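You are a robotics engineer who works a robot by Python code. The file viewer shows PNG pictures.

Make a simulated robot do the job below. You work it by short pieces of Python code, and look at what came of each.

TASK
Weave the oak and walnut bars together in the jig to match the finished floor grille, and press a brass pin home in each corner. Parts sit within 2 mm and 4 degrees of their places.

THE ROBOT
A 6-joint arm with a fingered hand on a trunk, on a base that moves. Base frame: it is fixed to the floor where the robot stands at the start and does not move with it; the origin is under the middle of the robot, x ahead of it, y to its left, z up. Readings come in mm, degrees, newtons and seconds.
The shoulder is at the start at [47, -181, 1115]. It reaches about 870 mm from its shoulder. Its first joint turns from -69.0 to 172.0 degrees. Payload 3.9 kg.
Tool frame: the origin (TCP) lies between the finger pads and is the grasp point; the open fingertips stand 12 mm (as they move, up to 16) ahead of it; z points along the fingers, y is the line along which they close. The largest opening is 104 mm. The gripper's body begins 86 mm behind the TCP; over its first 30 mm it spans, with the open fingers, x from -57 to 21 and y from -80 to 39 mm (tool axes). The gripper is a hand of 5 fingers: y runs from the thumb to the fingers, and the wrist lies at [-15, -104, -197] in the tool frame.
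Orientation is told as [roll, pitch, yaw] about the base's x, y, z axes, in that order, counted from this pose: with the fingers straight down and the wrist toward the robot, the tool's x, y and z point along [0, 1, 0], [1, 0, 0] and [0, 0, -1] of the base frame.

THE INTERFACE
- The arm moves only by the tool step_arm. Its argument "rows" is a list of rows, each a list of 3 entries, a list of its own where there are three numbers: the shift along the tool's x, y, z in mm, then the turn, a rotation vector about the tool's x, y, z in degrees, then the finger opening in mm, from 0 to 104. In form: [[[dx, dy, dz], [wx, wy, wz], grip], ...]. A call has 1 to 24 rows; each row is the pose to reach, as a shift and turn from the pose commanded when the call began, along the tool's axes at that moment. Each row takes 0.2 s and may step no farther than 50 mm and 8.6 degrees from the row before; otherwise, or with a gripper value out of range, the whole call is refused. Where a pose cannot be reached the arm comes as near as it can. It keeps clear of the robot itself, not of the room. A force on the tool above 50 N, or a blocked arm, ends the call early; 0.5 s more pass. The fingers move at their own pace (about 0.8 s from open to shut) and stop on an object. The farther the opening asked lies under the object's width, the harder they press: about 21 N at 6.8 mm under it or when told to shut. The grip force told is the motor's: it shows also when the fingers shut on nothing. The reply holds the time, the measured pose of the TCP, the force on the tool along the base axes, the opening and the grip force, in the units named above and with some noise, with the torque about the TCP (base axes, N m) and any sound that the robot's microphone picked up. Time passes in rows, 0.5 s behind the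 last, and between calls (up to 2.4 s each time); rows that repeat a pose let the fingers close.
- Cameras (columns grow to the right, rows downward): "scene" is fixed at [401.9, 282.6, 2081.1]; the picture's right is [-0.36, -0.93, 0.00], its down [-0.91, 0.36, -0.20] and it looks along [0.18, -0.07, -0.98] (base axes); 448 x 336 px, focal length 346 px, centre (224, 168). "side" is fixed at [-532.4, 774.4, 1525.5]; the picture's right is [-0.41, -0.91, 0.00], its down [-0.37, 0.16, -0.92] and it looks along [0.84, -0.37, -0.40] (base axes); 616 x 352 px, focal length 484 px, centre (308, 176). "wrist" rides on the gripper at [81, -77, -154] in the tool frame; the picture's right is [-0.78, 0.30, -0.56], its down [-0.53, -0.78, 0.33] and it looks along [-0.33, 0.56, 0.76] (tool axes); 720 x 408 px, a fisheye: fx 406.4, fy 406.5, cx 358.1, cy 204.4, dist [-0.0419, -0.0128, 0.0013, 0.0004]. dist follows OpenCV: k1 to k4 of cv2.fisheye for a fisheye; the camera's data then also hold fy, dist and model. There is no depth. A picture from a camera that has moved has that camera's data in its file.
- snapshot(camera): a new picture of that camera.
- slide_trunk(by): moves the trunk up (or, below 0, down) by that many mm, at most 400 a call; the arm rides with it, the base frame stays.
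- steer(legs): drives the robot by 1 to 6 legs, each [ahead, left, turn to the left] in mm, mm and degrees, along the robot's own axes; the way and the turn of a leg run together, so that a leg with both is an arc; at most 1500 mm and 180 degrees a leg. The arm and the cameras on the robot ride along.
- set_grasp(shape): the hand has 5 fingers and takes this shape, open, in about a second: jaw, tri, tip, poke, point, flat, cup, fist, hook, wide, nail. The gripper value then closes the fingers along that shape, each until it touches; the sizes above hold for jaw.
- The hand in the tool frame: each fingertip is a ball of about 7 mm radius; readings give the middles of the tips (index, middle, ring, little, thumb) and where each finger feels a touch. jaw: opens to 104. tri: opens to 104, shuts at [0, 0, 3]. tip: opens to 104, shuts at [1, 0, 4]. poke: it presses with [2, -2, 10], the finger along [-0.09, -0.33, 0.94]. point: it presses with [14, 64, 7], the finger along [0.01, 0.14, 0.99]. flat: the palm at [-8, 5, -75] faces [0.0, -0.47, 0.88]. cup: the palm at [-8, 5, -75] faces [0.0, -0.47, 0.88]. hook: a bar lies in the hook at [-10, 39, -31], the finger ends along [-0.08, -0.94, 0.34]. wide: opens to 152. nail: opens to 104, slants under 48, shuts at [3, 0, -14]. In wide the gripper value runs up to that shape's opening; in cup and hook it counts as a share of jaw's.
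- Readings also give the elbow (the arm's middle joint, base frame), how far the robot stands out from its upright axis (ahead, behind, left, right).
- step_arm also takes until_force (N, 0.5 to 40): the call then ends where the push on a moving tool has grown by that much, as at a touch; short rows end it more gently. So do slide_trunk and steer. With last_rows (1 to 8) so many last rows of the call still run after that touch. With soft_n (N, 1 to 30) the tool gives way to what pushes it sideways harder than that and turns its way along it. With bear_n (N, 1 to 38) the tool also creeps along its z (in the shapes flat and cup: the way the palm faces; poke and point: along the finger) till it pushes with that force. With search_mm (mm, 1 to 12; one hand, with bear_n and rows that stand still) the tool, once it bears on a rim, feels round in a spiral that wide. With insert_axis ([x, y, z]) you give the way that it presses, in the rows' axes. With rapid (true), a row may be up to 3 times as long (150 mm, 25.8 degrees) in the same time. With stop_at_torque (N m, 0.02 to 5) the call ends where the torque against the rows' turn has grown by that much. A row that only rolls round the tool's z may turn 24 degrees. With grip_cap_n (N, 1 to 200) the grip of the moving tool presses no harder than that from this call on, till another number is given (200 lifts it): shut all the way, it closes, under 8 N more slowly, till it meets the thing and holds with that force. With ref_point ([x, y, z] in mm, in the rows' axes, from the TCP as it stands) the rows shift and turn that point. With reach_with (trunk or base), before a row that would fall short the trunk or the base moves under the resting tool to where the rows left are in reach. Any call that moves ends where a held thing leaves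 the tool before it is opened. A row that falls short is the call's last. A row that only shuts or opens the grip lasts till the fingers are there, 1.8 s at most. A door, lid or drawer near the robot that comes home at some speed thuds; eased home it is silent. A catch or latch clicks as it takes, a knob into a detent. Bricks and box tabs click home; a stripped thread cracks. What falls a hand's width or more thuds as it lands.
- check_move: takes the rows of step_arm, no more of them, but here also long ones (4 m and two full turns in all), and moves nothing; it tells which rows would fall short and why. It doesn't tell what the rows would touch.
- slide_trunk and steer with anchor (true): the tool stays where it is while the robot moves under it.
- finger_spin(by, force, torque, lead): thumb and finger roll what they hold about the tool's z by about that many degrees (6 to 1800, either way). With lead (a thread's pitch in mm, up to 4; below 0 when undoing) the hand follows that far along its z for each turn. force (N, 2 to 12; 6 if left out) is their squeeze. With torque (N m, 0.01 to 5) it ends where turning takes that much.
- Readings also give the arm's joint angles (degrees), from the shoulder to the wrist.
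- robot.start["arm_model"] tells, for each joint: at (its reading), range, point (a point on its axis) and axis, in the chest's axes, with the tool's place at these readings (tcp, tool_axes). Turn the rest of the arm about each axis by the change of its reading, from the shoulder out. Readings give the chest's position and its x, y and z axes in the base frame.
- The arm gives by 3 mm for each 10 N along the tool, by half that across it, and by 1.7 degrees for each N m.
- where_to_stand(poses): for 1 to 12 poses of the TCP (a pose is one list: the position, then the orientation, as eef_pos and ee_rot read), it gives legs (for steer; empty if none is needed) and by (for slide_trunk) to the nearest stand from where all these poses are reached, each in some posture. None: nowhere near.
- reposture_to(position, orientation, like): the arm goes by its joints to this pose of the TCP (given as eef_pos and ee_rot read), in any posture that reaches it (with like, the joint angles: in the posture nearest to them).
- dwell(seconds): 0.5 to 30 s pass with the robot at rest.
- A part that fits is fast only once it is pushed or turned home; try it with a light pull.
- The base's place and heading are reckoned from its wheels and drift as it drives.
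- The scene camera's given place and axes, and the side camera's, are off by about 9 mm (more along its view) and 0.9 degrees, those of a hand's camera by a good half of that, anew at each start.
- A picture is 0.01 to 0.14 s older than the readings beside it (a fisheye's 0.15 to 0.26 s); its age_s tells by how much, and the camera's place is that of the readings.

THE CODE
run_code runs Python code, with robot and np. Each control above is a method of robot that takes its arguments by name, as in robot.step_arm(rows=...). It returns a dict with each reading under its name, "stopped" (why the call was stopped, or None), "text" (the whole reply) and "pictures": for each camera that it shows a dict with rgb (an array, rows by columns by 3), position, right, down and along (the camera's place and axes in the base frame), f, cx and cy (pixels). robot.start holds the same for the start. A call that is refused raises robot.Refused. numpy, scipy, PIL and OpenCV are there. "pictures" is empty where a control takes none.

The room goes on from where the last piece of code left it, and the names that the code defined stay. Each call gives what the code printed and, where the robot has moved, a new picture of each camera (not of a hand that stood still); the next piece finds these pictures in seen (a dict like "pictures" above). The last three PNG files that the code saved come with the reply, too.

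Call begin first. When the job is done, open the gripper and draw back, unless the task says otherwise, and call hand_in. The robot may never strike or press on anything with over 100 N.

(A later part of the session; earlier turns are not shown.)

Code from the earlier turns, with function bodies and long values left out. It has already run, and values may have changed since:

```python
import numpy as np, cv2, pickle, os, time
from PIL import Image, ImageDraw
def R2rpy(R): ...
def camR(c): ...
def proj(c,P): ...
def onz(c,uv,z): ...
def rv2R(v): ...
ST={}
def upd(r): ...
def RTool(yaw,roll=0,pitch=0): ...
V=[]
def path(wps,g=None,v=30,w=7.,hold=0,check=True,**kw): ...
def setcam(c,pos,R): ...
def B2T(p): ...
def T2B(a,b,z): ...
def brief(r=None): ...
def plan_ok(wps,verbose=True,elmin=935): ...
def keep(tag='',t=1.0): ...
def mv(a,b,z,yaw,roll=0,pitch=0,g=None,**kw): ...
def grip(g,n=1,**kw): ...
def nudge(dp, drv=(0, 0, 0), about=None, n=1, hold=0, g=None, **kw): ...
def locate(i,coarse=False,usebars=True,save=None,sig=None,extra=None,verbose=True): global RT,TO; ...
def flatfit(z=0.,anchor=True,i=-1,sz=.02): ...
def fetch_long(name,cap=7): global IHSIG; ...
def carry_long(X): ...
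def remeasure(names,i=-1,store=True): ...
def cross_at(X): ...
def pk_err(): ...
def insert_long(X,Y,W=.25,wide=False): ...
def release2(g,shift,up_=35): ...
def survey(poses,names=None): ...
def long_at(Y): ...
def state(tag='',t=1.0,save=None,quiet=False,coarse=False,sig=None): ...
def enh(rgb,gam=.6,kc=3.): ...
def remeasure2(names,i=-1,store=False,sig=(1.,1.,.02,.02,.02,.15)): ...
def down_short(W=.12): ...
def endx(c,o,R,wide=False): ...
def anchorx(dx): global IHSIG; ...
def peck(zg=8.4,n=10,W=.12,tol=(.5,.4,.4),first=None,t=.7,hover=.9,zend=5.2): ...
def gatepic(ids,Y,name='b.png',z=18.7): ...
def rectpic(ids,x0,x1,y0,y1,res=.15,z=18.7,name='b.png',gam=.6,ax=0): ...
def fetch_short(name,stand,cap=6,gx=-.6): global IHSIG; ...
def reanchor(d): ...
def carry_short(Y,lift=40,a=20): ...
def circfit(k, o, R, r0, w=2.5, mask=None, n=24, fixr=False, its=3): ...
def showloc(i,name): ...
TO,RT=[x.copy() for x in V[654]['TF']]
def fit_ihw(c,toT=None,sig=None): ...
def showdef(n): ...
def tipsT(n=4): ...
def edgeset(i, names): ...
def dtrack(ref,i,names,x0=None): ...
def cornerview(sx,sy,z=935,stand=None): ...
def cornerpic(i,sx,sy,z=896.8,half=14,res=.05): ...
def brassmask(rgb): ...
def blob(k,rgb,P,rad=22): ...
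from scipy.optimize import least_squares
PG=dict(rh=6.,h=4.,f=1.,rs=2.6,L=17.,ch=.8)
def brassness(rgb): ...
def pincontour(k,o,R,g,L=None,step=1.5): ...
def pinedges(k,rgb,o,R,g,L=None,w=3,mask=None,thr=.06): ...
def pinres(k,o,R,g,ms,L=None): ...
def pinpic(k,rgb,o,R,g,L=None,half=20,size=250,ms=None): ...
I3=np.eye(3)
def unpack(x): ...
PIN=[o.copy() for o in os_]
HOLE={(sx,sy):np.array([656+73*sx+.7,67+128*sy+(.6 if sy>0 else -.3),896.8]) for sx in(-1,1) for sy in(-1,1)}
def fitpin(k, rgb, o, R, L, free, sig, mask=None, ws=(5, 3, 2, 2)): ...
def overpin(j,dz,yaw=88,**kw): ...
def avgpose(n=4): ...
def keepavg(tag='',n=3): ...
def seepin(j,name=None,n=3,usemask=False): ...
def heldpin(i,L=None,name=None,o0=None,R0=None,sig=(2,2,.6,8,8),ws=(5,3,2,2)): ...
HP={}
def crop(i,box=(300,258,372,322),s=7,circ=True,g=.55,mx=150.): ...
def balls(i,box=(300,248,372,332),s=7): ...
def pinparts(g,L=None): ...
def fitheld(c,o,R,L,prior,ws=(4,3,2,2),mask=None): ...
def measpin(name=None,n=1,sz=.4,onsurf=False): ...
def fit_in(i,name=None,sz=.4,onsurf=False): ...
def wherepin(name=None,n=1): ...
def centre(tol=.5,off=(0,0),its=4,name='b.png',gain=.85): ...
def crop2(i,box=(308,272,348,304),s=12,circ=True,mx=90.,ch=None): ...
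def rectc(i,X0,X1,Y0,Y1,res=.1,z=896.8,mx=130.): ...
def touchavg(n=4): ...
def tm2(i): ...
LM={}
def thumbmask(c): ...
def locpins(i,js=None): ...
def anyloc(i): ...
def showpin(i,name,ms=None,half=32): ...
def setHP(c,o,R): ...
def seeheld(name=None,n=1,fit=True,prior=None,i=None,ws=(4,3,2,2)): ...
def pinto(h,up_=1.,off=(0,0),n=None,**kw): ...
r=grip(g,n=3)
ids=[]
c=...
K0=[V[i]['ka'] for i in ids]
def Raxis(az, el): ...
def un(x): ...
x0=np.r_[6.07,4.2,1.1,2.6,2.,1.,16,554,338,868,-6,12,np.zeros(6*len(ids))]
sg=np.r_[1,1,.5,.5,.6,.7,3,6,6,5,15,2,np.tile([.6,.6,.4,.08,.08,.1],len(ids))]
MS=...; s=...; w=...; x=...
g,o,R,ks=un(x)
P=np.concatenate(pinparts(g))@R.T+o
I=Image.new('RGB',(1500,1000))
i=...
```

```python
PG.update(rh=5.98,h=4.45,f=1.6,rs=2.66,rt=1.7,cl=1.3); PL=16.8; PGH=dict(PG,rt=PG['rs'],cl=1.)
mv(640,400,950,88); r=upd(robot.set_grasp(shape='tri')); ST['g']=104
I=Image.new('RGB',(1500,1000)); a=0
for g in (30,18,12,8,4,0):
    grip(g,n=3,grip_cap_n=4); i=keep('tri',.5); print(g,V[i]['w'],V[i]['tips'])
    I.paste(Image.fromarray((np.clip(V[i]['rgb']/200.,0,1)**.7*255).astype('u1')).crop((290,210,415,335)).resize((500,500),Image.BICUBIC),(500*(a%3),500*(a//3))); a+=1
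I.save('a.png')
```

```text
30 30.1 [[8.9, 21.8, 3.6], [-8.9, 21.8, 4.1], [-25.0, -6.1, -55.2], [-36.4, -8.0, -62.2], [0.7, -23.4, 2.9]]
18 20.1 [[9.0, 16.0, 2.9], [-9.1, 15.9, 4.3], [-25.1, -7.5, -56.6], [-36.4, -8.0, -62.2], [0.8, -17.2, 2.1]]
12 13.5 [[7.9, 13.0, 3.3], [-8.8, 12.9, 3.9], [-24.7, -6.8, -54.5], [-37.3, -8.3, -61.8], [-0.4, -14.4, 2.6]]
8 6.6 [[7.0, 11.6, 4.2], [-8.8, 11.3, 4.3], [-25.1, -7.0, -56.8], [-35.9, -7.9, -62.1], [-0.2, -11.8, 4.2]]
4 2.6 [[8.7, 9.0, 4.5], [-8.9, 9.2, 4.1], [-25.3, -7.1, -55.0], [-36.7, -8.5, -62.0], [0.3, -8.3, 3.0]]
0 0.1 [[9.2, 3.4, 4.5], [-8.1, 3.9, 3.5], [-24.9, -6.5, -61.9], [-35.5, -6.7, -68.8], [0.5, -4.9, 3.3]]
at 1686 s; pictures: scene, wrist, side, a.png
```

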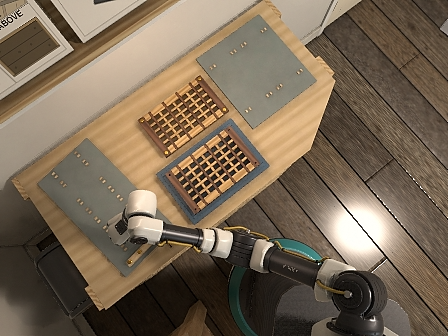

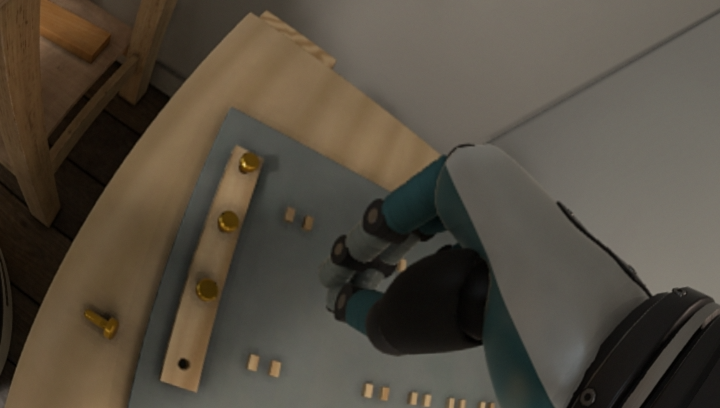

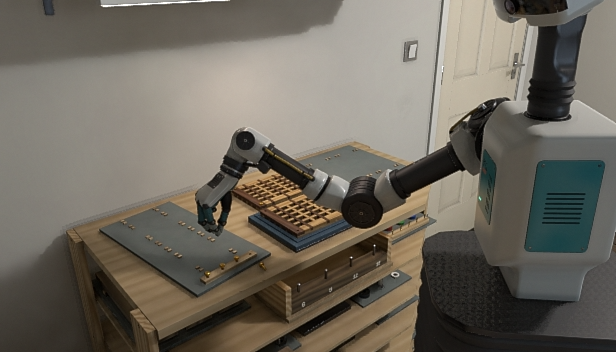

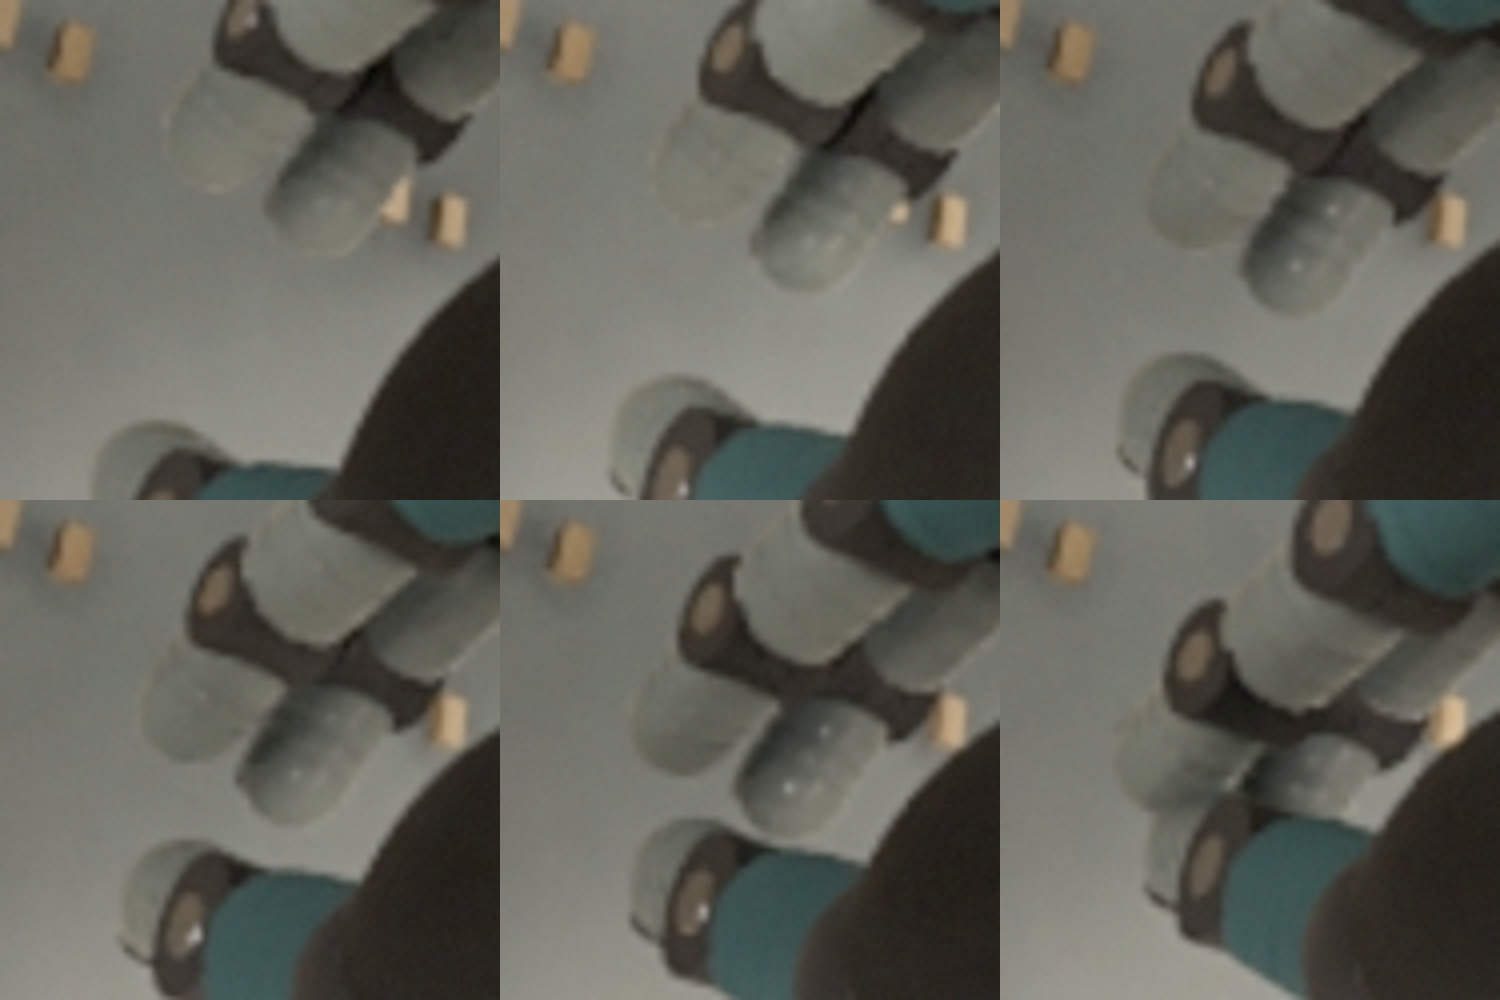

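```python
grip(7,n=2); PITCH=-3.
mv(660,405,895,88,0,PITCH); mv(660,405,884.5,88,0,PITCH,v=6)
def state(n=3):
    Z=[];F=[];T_=[]
    for _ in range(n):
        r=upd(robot.dwell(seconds=.5)); Z.append(B2T(ST['p'])); F.append(RT.T@np.array(r['mean force'])); T_.append(r.get('touch'))
    ST['p']=T2B(*np.mean(Z,0))
    return np.mean(Z,0),np.mean(F,0),T_[-1],r
for s in range(14):
    p,F,t,r=state(2); print(np.round(p,2),F,t and [t[j] for j in (0,1,4)],[r['fingertips'][j][2] for j in (0,1,4)],R2rpy(RT.T@ST['R']))
    if F[2]>3 or (t and t[0] and t[1] and t[4]): break
    nudge([0,0,-.7],hold=1)
i=keepavg('touchmat',2); nudge([0,0,12],n=3)
```

```text
[658.69 405.66 885.85] [ 0.12 -0.22  0.01] None [4.5, 4.3, 2.1] [-0.4  -3.   87.79]
[658.69 405.66 885.9 ] [-0.03 -0.15  0.01] None [4.5, 4.3, 2.1] [-0.4  -3.   87.79]
[658.64 405.68 885.9 ] [0.   0.05 0.04] None [4.5, 4.3, 2.1] [-0.4  -3.   87.79]
[659.6  406.8  883.45] [ 0.06 -0.09  0.29] None [4.5, 4.3, 2.1] [-0.4  -3.   87.79]
[657.64 405.88 883.  ] [-0.16 -0.   -0.05] None [4.5, 4.3, 2.1] [-0.4  -3.   87.79]
[657.7  405.75 883.  ] [ 0.22  0.08 -0.18] None [4.5, 4.3, 2.1] [-0.4  -3.   87.79]
[658.57 405.   882.6 ] [-0.01 -0.13  0.9 ] [None, None, [3.3, -14.5, 13.4]] [4.5, 4.3, 2.1] [-0.4  -3.   87.79]
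[658.32 406.19 882.05] [ 0.21 -0.05  2.83] [None, None, [2.5, -13.9, 11.8]] [4.5, 4.3, 3.3] [-0.4  -3.   87.69]
[657.81 406.03 882.25] [ 0.26 -0.01  4.13] [None, None, [3.4, -15.0, 12.4]] [4.5, 4.3, 3.3] [-0.4  -3.   87.69]
at 1705 s; pictures: scene, wrist, side
```

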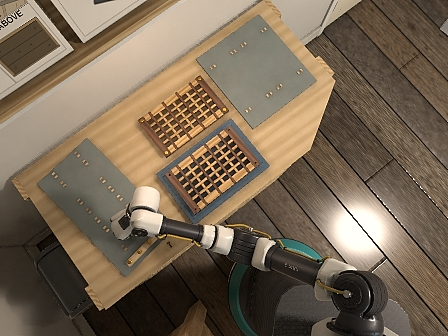

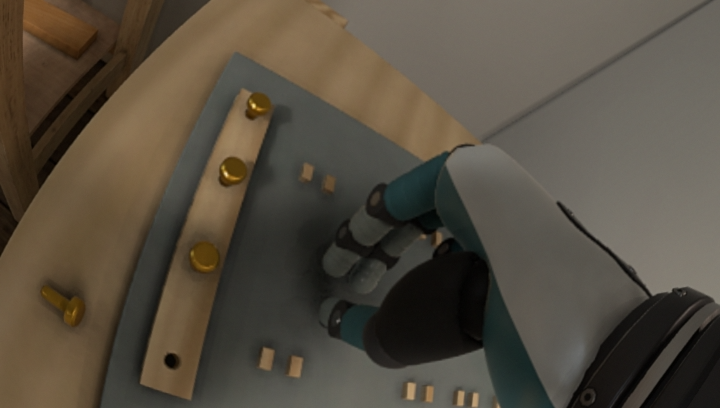

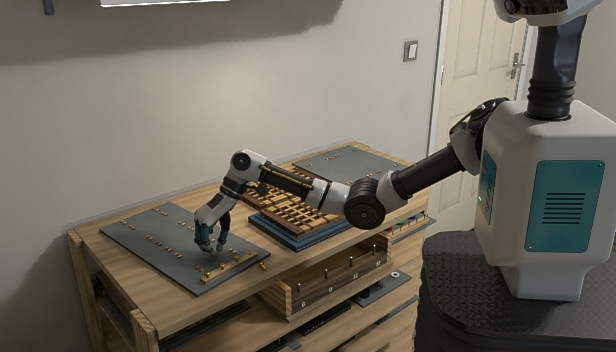

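```python
open('h49.py','w').write('''
PC=np.array([-1.0,2.5,5.5]); GZ=2.8
def seepin(j,name=None,n=3):
    i=keepavg('pin',n); c=V[i]; k=c['ka']; o=PIN[j].copy(); pg=dict(PG); PG.update(PGH)
    try:
        b=blob(k,c['rgb'],o-[0,0,3],rad=14)
        if b is not None and 300<b[2]<900: o[:2]=onz(k,b[1],o[2]-3.3)[:2]
        o,R,ms,inl=fitpin(k,c['rgb'],o,np.eye(3),8.4,(0,1),(4,4)); PIN[j]=o
        e=c['pa']+c['Ra']@PC-(o-[0,0,GZ]); print(i,'pin',j,o,'n',len(ms[0]),round(inl,2),'pinch-pin',e,'z %.1f'%c['pa'][2],'F',ST['F'],'touch',ST['r'].get('touch'))
        if name: pinpic(k,c['rgb'],o,R,PG,8.4,half=45,size=720,ms=ms).save(name)
    finally: PG.update(pg)
    return e
def overpin(j,dz,yaw=88,**kw):
    R=RTool(yaw,0,PITCH); p=T2B(*(PIN[j]+[0,0,dz-GZ]))-R@PC
    if not plan_ok([(p,R)]): raise RuntimeError('plan')
    return path([(p,R)],**kw)
'''); exec(open('h49.py').read())
for j in (1,2,3): PIN[j]=LM[j].copy()
nudge([0,0,25],n=2,g=22); overpin(1,28); overpin(1,13,v=8); e=seepin(1,'b.png'); nudge(-e+[0,0,2.5],n=5,until_force=2,hold=1); e=seepin(1,'a.png')
```

```text
772 pin 1 [592.28 387.21 889.25] n 47 0.74 pinch-pin [-1.43 -4.22 11.96] z 903.8 F [-0.01  0.27  0.02] touch None
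773 pin 1 [592.47 385.54 889.25] n 44 0.68 pinch-pin [0.64 1.05 2.28] z 894.1 F [ 0.18 -0.23 -0.05] touch None
at 1713 s; pictures: scene, wrist, side, b.png, a.png
```

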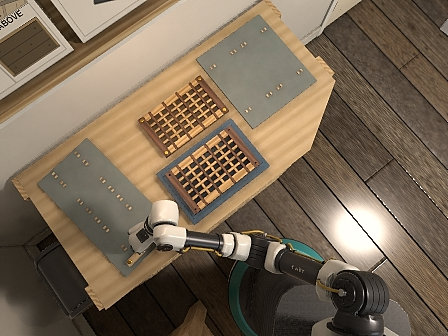

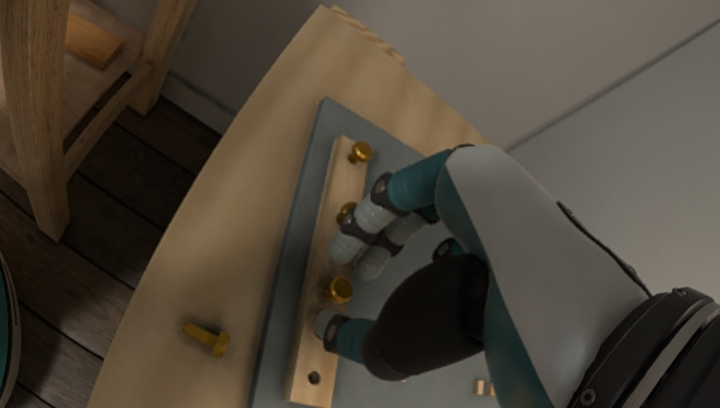

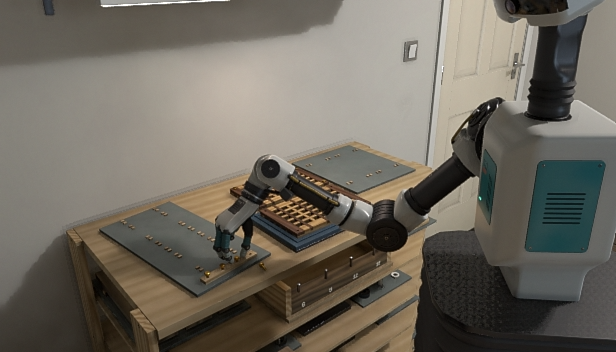

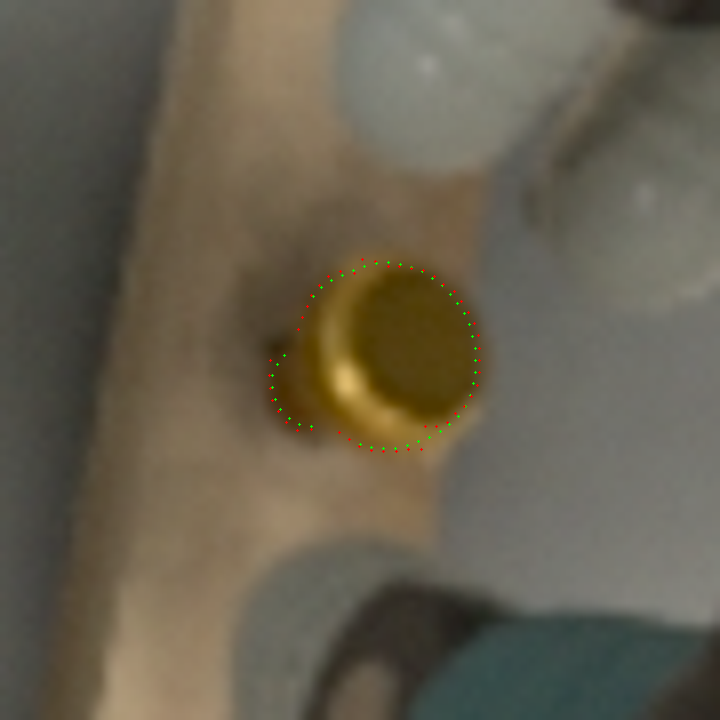

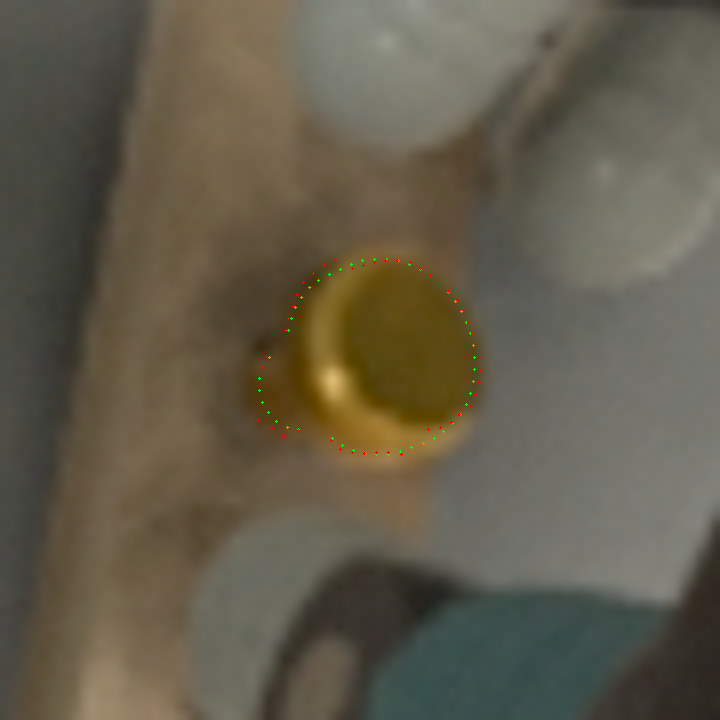

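```python
for s in range(6):
    nudge([-.7*e[0],-.7*e[1],-.9 if s else -1.3],hold=1); e=seepin(1,'a.png',n=2)
    if ST['r'].get('touch') or ST['F'][2]>.8: break
print(ST['r']['fingertips'])
```

```text
774 pin 1 [592.19 385.51 889.25] n 49 0.78 pinch-pin [0.49 0.56 0.65] z 892.5 F [ 0.11  0.2  -0.03] touch None
775 pin 1 [592.11 384.99 889.25] n 51 0.78 pinch-pin [ 0.6   0.56 -1.19] z 890.6 F [0.02 0.15 0.86] touch [None, None, None, None, [4.3, -22.6, 11.9]]
[[8.5, 18.2, 3.5], [-7.9, 17.8, 4.4], [-24.5, -7.2, -56.5], [-35.4, -8.1, -61.8], [-0.1, -18.8, 2.8]]
at 1718 s; pictures: scene, wrist, side, a.png
```

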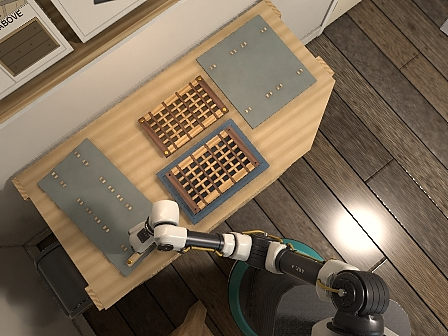

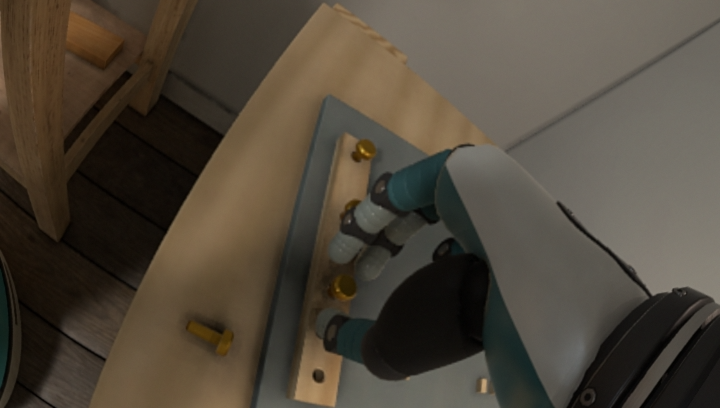

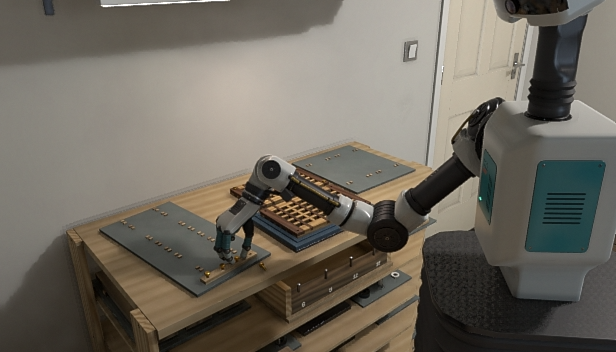

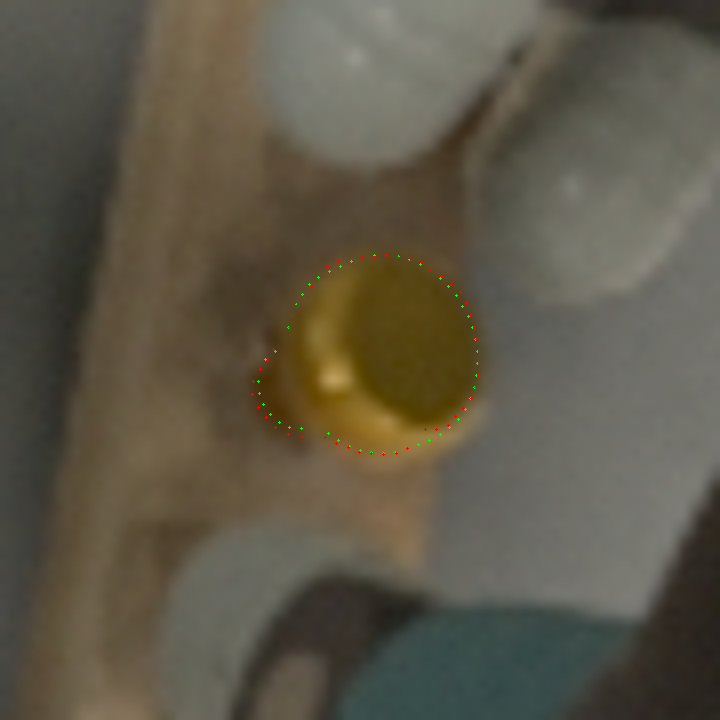

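```python
def settle_z(j,e,zt=-.3,tol=.4,its=5):
    for s in range(its):
        if abs(e[2]-zt)<=tol and np.hypot(e[0],e[1])<.8 and not ST['r'].get('touch'): break
        nudge([-.7*e[0],-.7*e[1],.85*(zt-e[2])],hold=1); e=seepin(j,'b.png',n=2)
    return e
e=settle_z(1,e)
if abs(e[2]+.3)<.5 and np.hypot(e[0],e[1])<.9:
    grip(14,n=2,grip_cap_n=5); r=grip(0,n=6,grip_cap_n=5); brief(r); i=keepavg('pinheld',2); brief(); print(ST['F'],ST['r']['fingertips'])
    pinpic(V[i]['ka'],V[i]['rgb'],PIN[1],I3,PGH,8.4,half=45,size=720).save('a.png')
```

```text
776 pin 1 [591.27 385.22 889.25] n 49 0.8 pinch-pin [ 0.34 -0.24 -0.58] z 891.2 F [ 0.12 -0.05  0.22] touch None
t 1723.6 T [590.48 382.17 891.1 ] rpy [ 0.2  -3.   88.19] F [-0.29  0.34 -0.1 ] M [-0.01  0.01 -0.02] w 3.5 ff 4.7 stop None {'mean force': [0.07, 0.21, 0.14], 'touch': [[4.7, 6.5, 3.7], [-5.2, 5.6, 3.6], None, None, [0.1, -4.3, 3.8]]}
t 1725.2 T [590.52 382.26 891.2 ] rpy [ 0.2  -3.   88.19] F [-0.32  0.02  0.2 ] M [-0.    0.02 -0.02] w 3.5 ff 4.8 stop None {'mean force': [0.1, 0.09, 0.1], 'touch': [[4.7, 6.1, 4.1], [-5.6, 6.0, 4.4], None, None, [0.2, -3.0, 3.1]]}
[ 0.15 -0.02  0.11] [[9.9, 9.8, 4.5], [-8.8, 10.3, 4.5], [-25.1, -5.4, -63.8], [-36.5, -6.2, -69.3], [-0.1, -9.4, 2.3]]
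at 1725 s; pictures: scene, wrist, side, b.png, a.png
```

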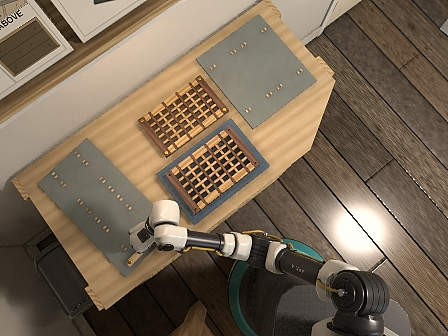

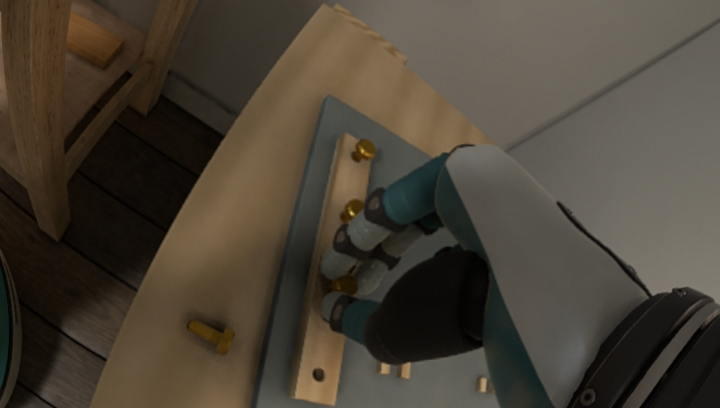

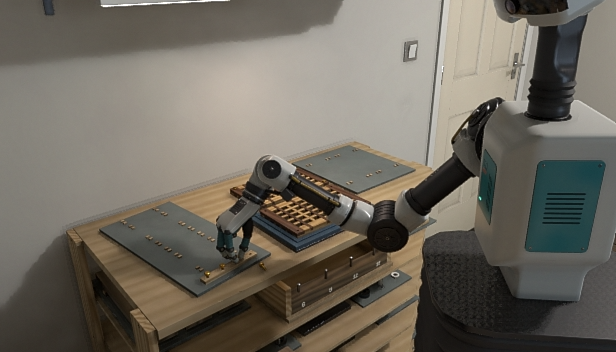

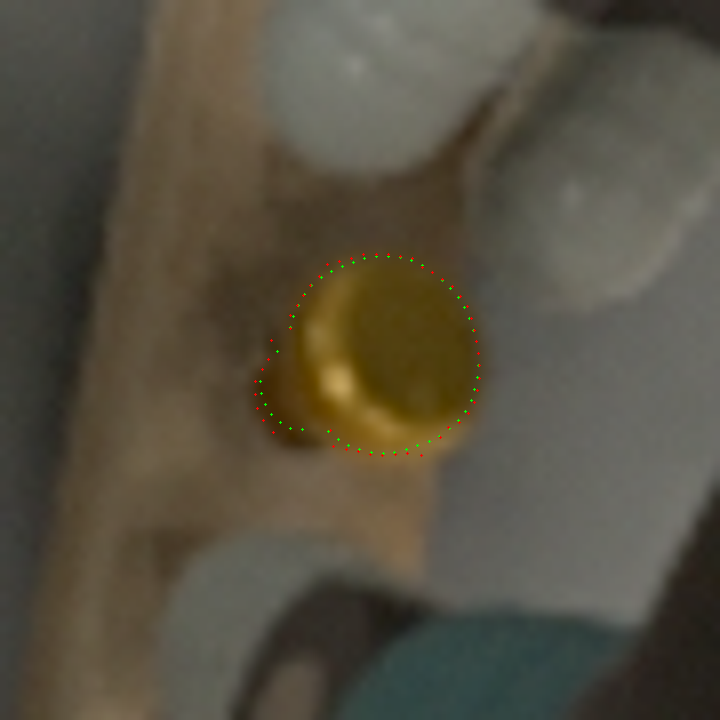

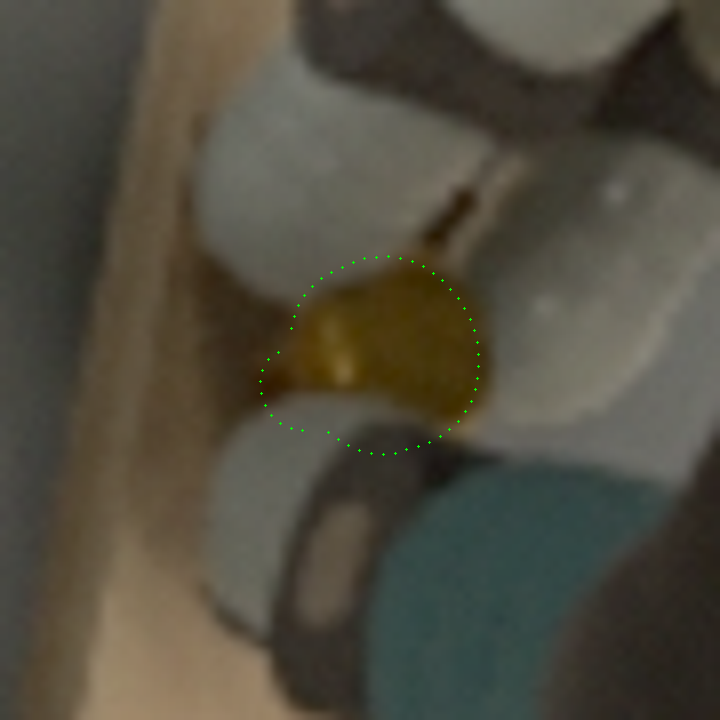

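```python
c=V[i]; iG=i; setHP(c,PIN[1].copy(),I3); print(HP['o']); HP['H']=np.r_[PIN[1][:2],876.45]
r=nudge([0,0,5],n=3,until_force=4); brief(r); r=nudge([0,0,22],n=6,until_force=4); brief(r)
i=keepavg('pinheld',2); c=V[i]; c['inl']=0; print(ST['r']['touch'],c['w'],c['tips']); setHP(c,c['pa']+c['Ra']@HP['o'],c['Ra']@HP['R']); showpin(i,'a.png',half=40)
print(circfit(dict(c['ka'],rgb=c['rgb']),HP['H'],I3,3.1,w=5))
```

```text
[-0.66  2.87  2.1 ]
t 1726.2 T [591.55 381.62 897.3 ] rpy [ 0.2  -3.   88.19] F [ 0.24 -0.21 -0.3 ] M [0.   0.01 0.01] w 3.1 ff 5.0 stop None {'touch': [[4.6, 5.9, 3.7], [-4.3, 5.8, 2.6], None, None, [0.2, -4.0, 4.1]]}
t 1727.9 T [590.23 382.6  917.1 ] rpy [ 0.2  -3.   88.19] F [ 0.09 -0.04 -0.7 ] M [ 0.02 -0.01  0.04] w 1.9 ff 5.2 stop None {'touch': [[5.6, 6.3, 4.1], [-5.3, 6.1, 3.7], None, None, [-0.2, -4.3, 3.8]]}
[[5.0, 5.8, 3.8], [-4.7, 5.9, 4.4], None, None, [0.7, -3.4, 4.0]] 1.9 [[9.9, 9.8, 4.5], [-8.8, 10.3, 4.5], [-24.9, -5.0, -63.7], [-36.5, -6.2, -69.3], [0.7, -9.6, 4.2]]
(array([-0.23, -0.3 ]), np.float64(3.1783597091412346), 22, 24)
at 1729 s; pictures: scene, wrist, side, a.png
```

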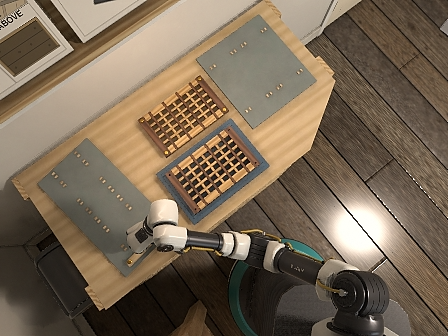

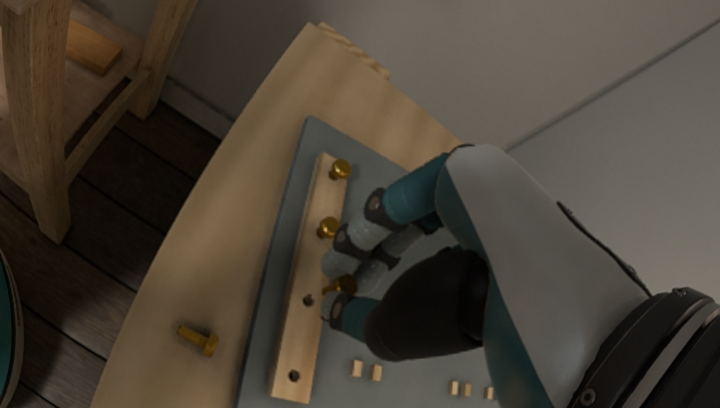

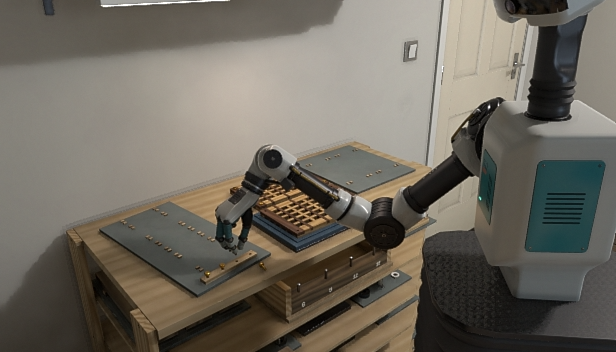

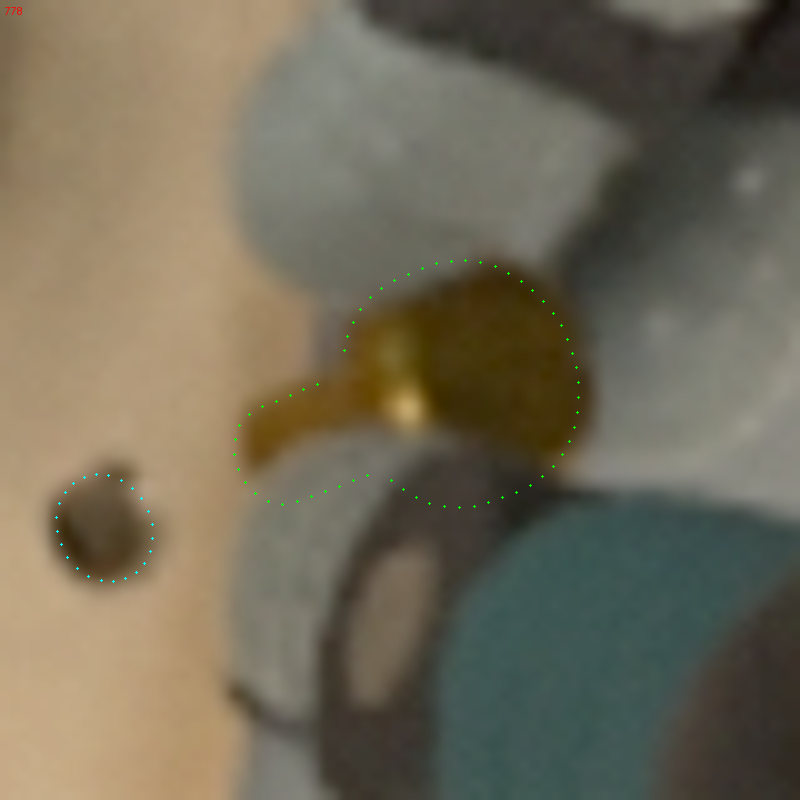

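```python
open('h50.py','w').write('''
def thumbmask(c):
    m=np.zeros((408,720),'u1')
    cv2.fillPoly(m,[np.array([[316,308],[320,298],[324,293.5],[329,290],[336,288],[344,289],[350,291],[356,293],[370,303],[370,340],[316,340]]).round().astype('i4')],1)
    cv2.fillPoly(m,[np.array([[318,270],[326,279],[333,281],[340,279],[347,275],[349,268],[340,250],[318,250]],'i4')],1)
    return m>0
def triprior(c,o0,s=.5):
    return lambda o,R:((c['Ra'].T@(o-c['pa']))-o0)/[s,s,.15]
def see3(name=None,n=1,fit=True,i=None):
    if i is None: i=keepavg('pinheld',n); anyloc(i)
    seeheld(name,fit=fit,prior=triprior(V[i],HP['o0']),i=i,ws=(3,2,2)); t=ST['r'].get('touch'); print('    touch',t and [t[j] for j in (0,1,4)]); return i
'''); exec(open('h50.py').read())
HP['o0']=HP['o'].copy(); see3('b.png',i=i); HP['o0']=HP['o'].copy()
HP['where']='jig'; HP['H']=HOLE[(-1,1)]+[-.6,.15,0]
nudge([0,0,20],n=3); R=ST['R']; H=HP['H']; path([(T2B(H[0]+2,H[1]+30,938),R),(T2B(H[0]+1,H[1]-2,931),R)],v=14)
i=keepavg('pinheld',1); k=locate(i,coarse=True); anyloc(i); c=V[i]
cf=circfit(dict(c['ka'],rgb=c['rgb']),HP['H'],I3,3.1); print(cf); HP['H'][:2]+=cf[0]; see3('a.png',i=i)
```

```text
778 tilt [ 0.86 -0.63] tip-hole [ 0.33  0.91 17.74] top [-0.95  3.17  2.07] fit 0.96 n26 loc 0.00 z 917.3 w 1.9 F [-0.12 -0.12 -0.17]
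    touch [[5.0, 5.8, 3.8], [-4.7, 5.9, 4.4], [0.7, -3.4, 4.0]]
locate 779 d [-0.83 -1.34 -1.93  0.03  0.06 -0.09] n 10 116 inl 0.84 sd [0.23 0.13 0.41 0.08]
(array([ 0.53, -0.16]), np.float64(3.1645507005933644), 24, 24)
779 tilt [-4.02  3.21] tip-hole [ 1.93 -1.89  9.87] top [-1.91  4.33  1.96] fit 1.00 n28 loc 0.84 z 929.6 w 2.6 F [-0.33 -0.11 -0.14]
    touch [[5.1, 5.8, 3.7], [-5.2, 5.5, 3.6], [-0.3, -4.0, 4.2]]
at 1736 s; pictures: scene, wrist, side, b.png, a.png
```

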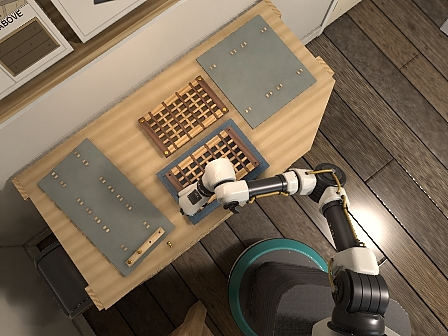

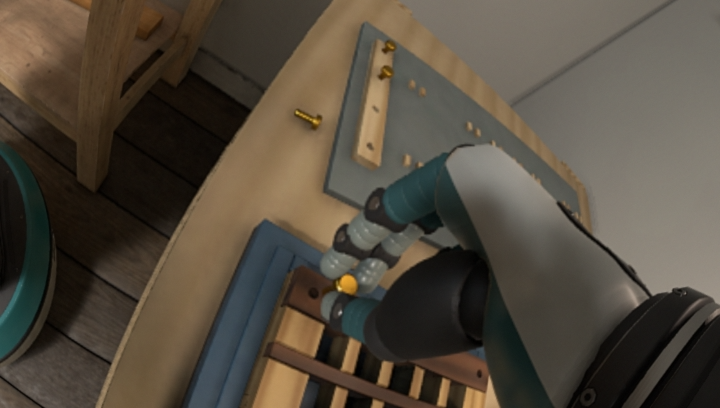

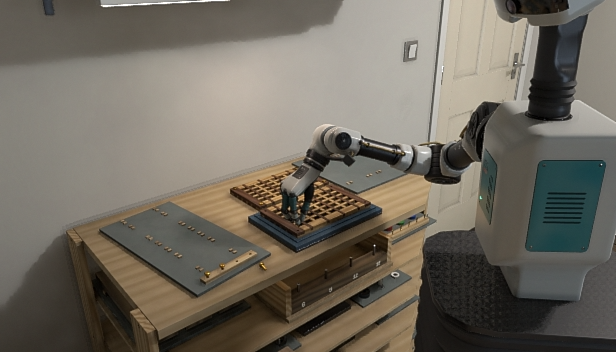

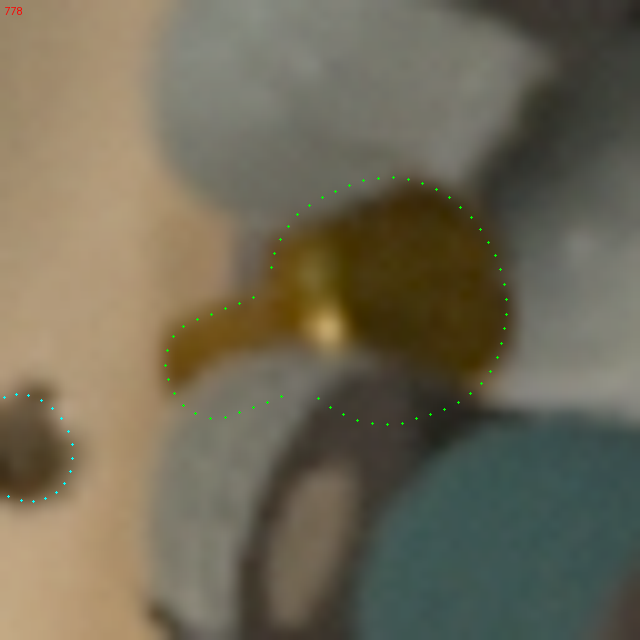

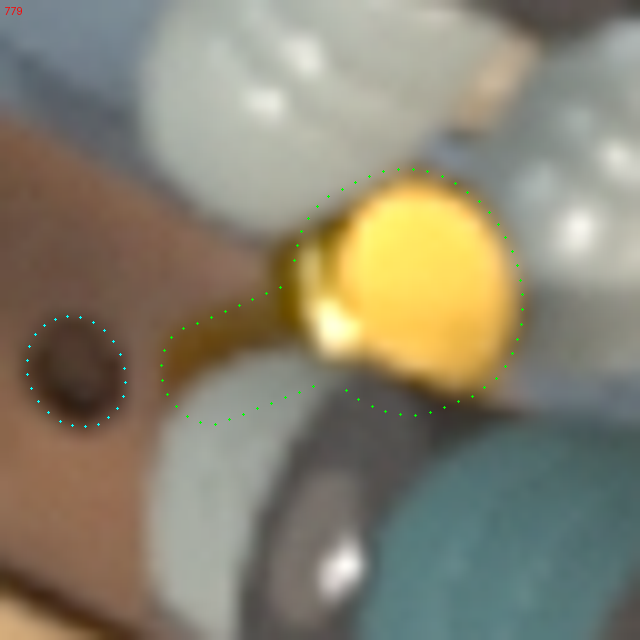

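```python
def centre(tol=.45,off=(0,0),its=4,name='b.png',gain=.85):
    for it in range(its+1):
        d=HP['H']-HP['tip']; d[:2]+=off
        if np.hypot(d[0],d[1])<tol or it==its: return np.hypot(d[0],d[1])<tol+.15
        nudge([gain*d[0],gain*d[1],0],hold=1); seeheld(name,fit=False)
seeheld(i=i,prior=triprior(V[i],HP['o0'],.08),ws=(3,2,2))
pinto(2,up_=0,hold=1); seeheld('b.png',fit=False)
if centre():
    r=nudge([0,0,HP['H'][2]-HP['tip'][2]-5.5],n=14,until_force=2.); brief(r); seeheld('a.png',fit=False,n=2); print(ST['r'].get('touch'))
```

```text
779 tilt [-0.03  0.05] tip-hole [ 2.19 -1.45  9.99] top [-1.03  3.28  1.7 ] fit 0.36 n28 loc 0.84 z 929.6 w 2.6 F [-0.33 -0.11 -0.14]
780 tilt [-0.04  0.19] tip-hole [0.01 0.83 2.77] top [-1.03  3.28  1.7 ] head px [ 0.91 -0.79] loc 0.84 z 922.3 w 2.6 F [-0.14 -0.33 -0.24]
781 tilt [0.03 0.09] tip-hole [-0.23  0.09  2.01] top [-1.03  3.28  1.7 ] head px [ 0.97 -0.76] loc 0.88 z 921.6 w 2.6 F [ 0.22 -0.21 -0.14]
t 1742.4 T [580.8  193.99 915.8 ] rpy [ 0.2  -3.   88.19] F [-0.32  0.79 -0.4 ] M [ 0.03 -0.02  0.01] w 2.6 ff 5.3 stop None {'touch': [[4.9, 6.4, 4.5], [-4.5, 5.0, 3.7], None, None, [0.4, -4.3, 3.3]]}
782 tilt [-0.03  0.08] tip-hole [-0.22 -0.35 -6.15] top [-1.03  3.28  1.7 ] head px [ 1.04 -0.79] loc 0.82 z 913.4 w 2.6 F [-0.01 -0.02 -0.31]
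[[5.4, 6.0, 4.6], [-4.5, 5.8, 3.7], None, None, [-0.6, -3.6, 4.5]]
at 1744 s; pictures: scene, wrist, side, b.png, a.png
```

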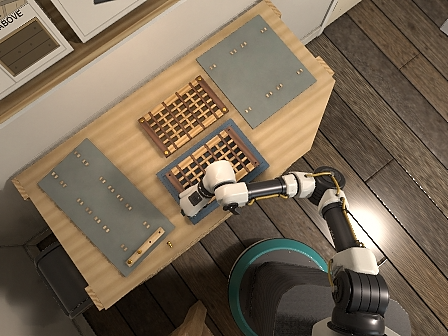

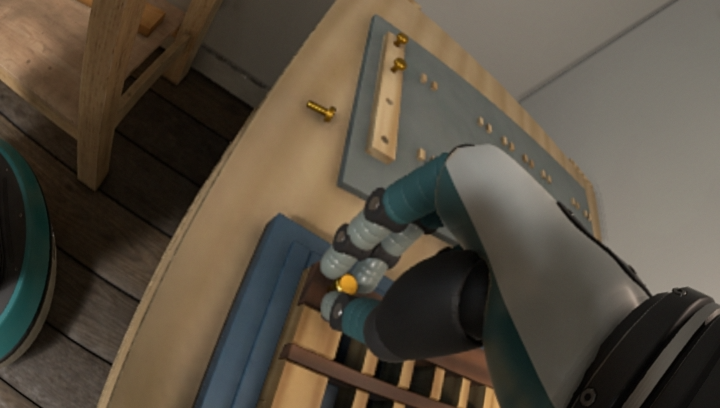

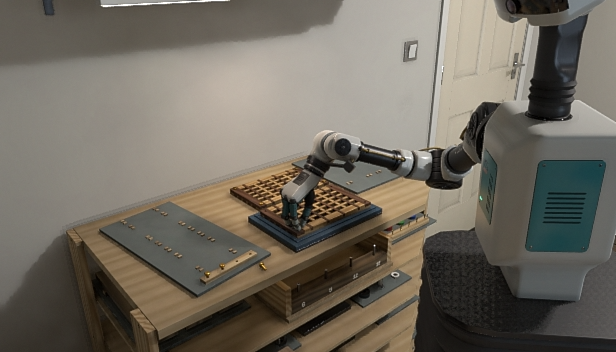

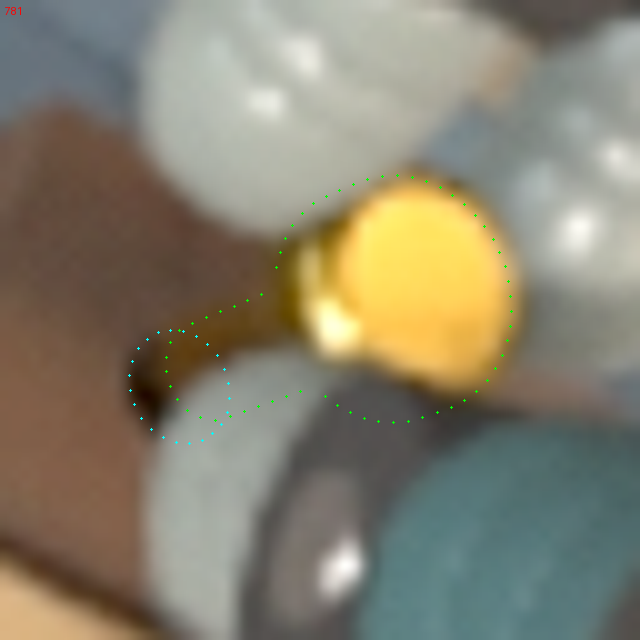

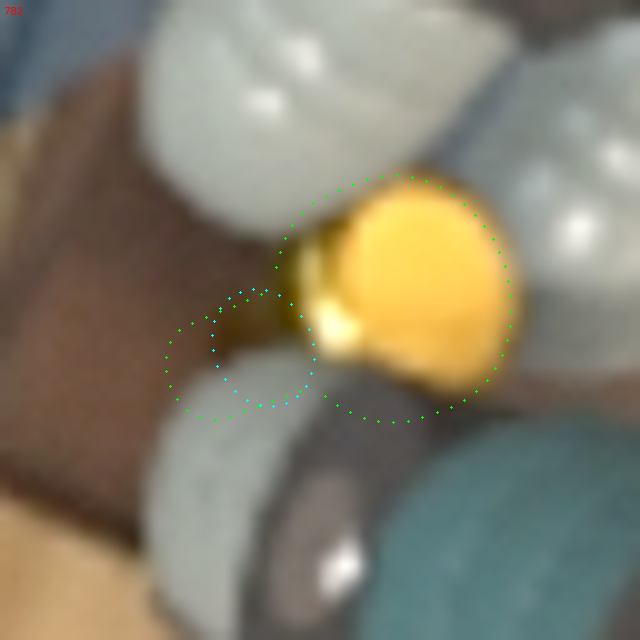

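```python
r=nudge([0,.2,-4],n=8,until_force=1.8); brief(r); seeheld(None,fit=False,n=1); print(ST['r'].get('touch'))
if ST['F'][2]>1.: nudge([0,0,.8],hold=1)
r=grip(14,n=2); r=grip(24,n=2); brief(r); i=keepavg('released',1); anyloc(i); showpin(i,'b.png')
r=nudge([0,0,22],n=5,until_force=3); i=keepavg('released',1); anyloc(i)
def seated(i,name=None,tilt=3):
    c=V[i]; k=c['ka']; H=HP['H']; best=None
    b=blob(k,c['rgb'],H+[0,0,6],rad=25)
    if b is None: print('no blob'); return
    hs=np.arange(0,18,.1); h=hs[np.argmin([np.linalg.norm(proj(k,H+[0,0,t+2.2])-b[1]) for t in hs])]
    pg=dict(PG); PG.update(PGH)
    try:
        o,R,ms,inl=fitpin(k,c['rgb'],H+[0,0,h+PG['h']],I3,max(h,.1),(0,1,2),(.3,.3,4))
        print(i,'head bottom over the bar',round(o[2]-PG['h']-H[2],2),'xy',(o-H)[:2],'inl',round(inl,2),len(ms[0]),'blob h',round(h,1))
        if name: pinpic(k,c['rgb'],o,R,PG,max(o[2]-PG['h']-H[2],.1),half=40,size=720).save(name)
    finally: PG.update(pg)
    return o
seated(i,'a.png')
```

```text
t 1745.7 T [582.05 194.13 911.2 ] rpy [ 0.1 -3.  88.1] F [-0.02 -0.32  0.3 ] M [-0.    0.02  0.02] w 2.6 ff 5.1 stop None {'touch': [[5.3, 5.8, 3.8], [-5.0, 6.3, 4.4], None, None, [-0.4, -5.0, 3.8]]}
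783 tilt [-0.04  0.04] tip-hole [-0.48  0.29 -9.66] top [-1.03  3.28  1.7 ] head px [ 0.93 -0.95] loc 0.80 z 909.9 w 2.6 F [-0.11  0.02  1.  ]
[[5.9, 6.3, 3.3], [-4.6, 7.2, 4.2], None, None, [0.2, -5.3, 4.1]]
t 1749.1 T [580.72 194.06 911.3 ] rpy [ 0.2  -3.   88.22] F [-0.32  0.02  1.5 ] M [-0.04  0.03  0.02] w 25.0 ff 0.0 stop None {'mean force': [-0.32, 0.19, 0.81], 'touch': [None, None, None, None, [4.8, -25.6, 11.8]]}
785 head bottom over the bar 3.57 xy [ 0.25 -0.84] inl 0.67 46 blob h 2.8
at 1753 s; pictures: scene, wrist, side, b.png, a.png
```

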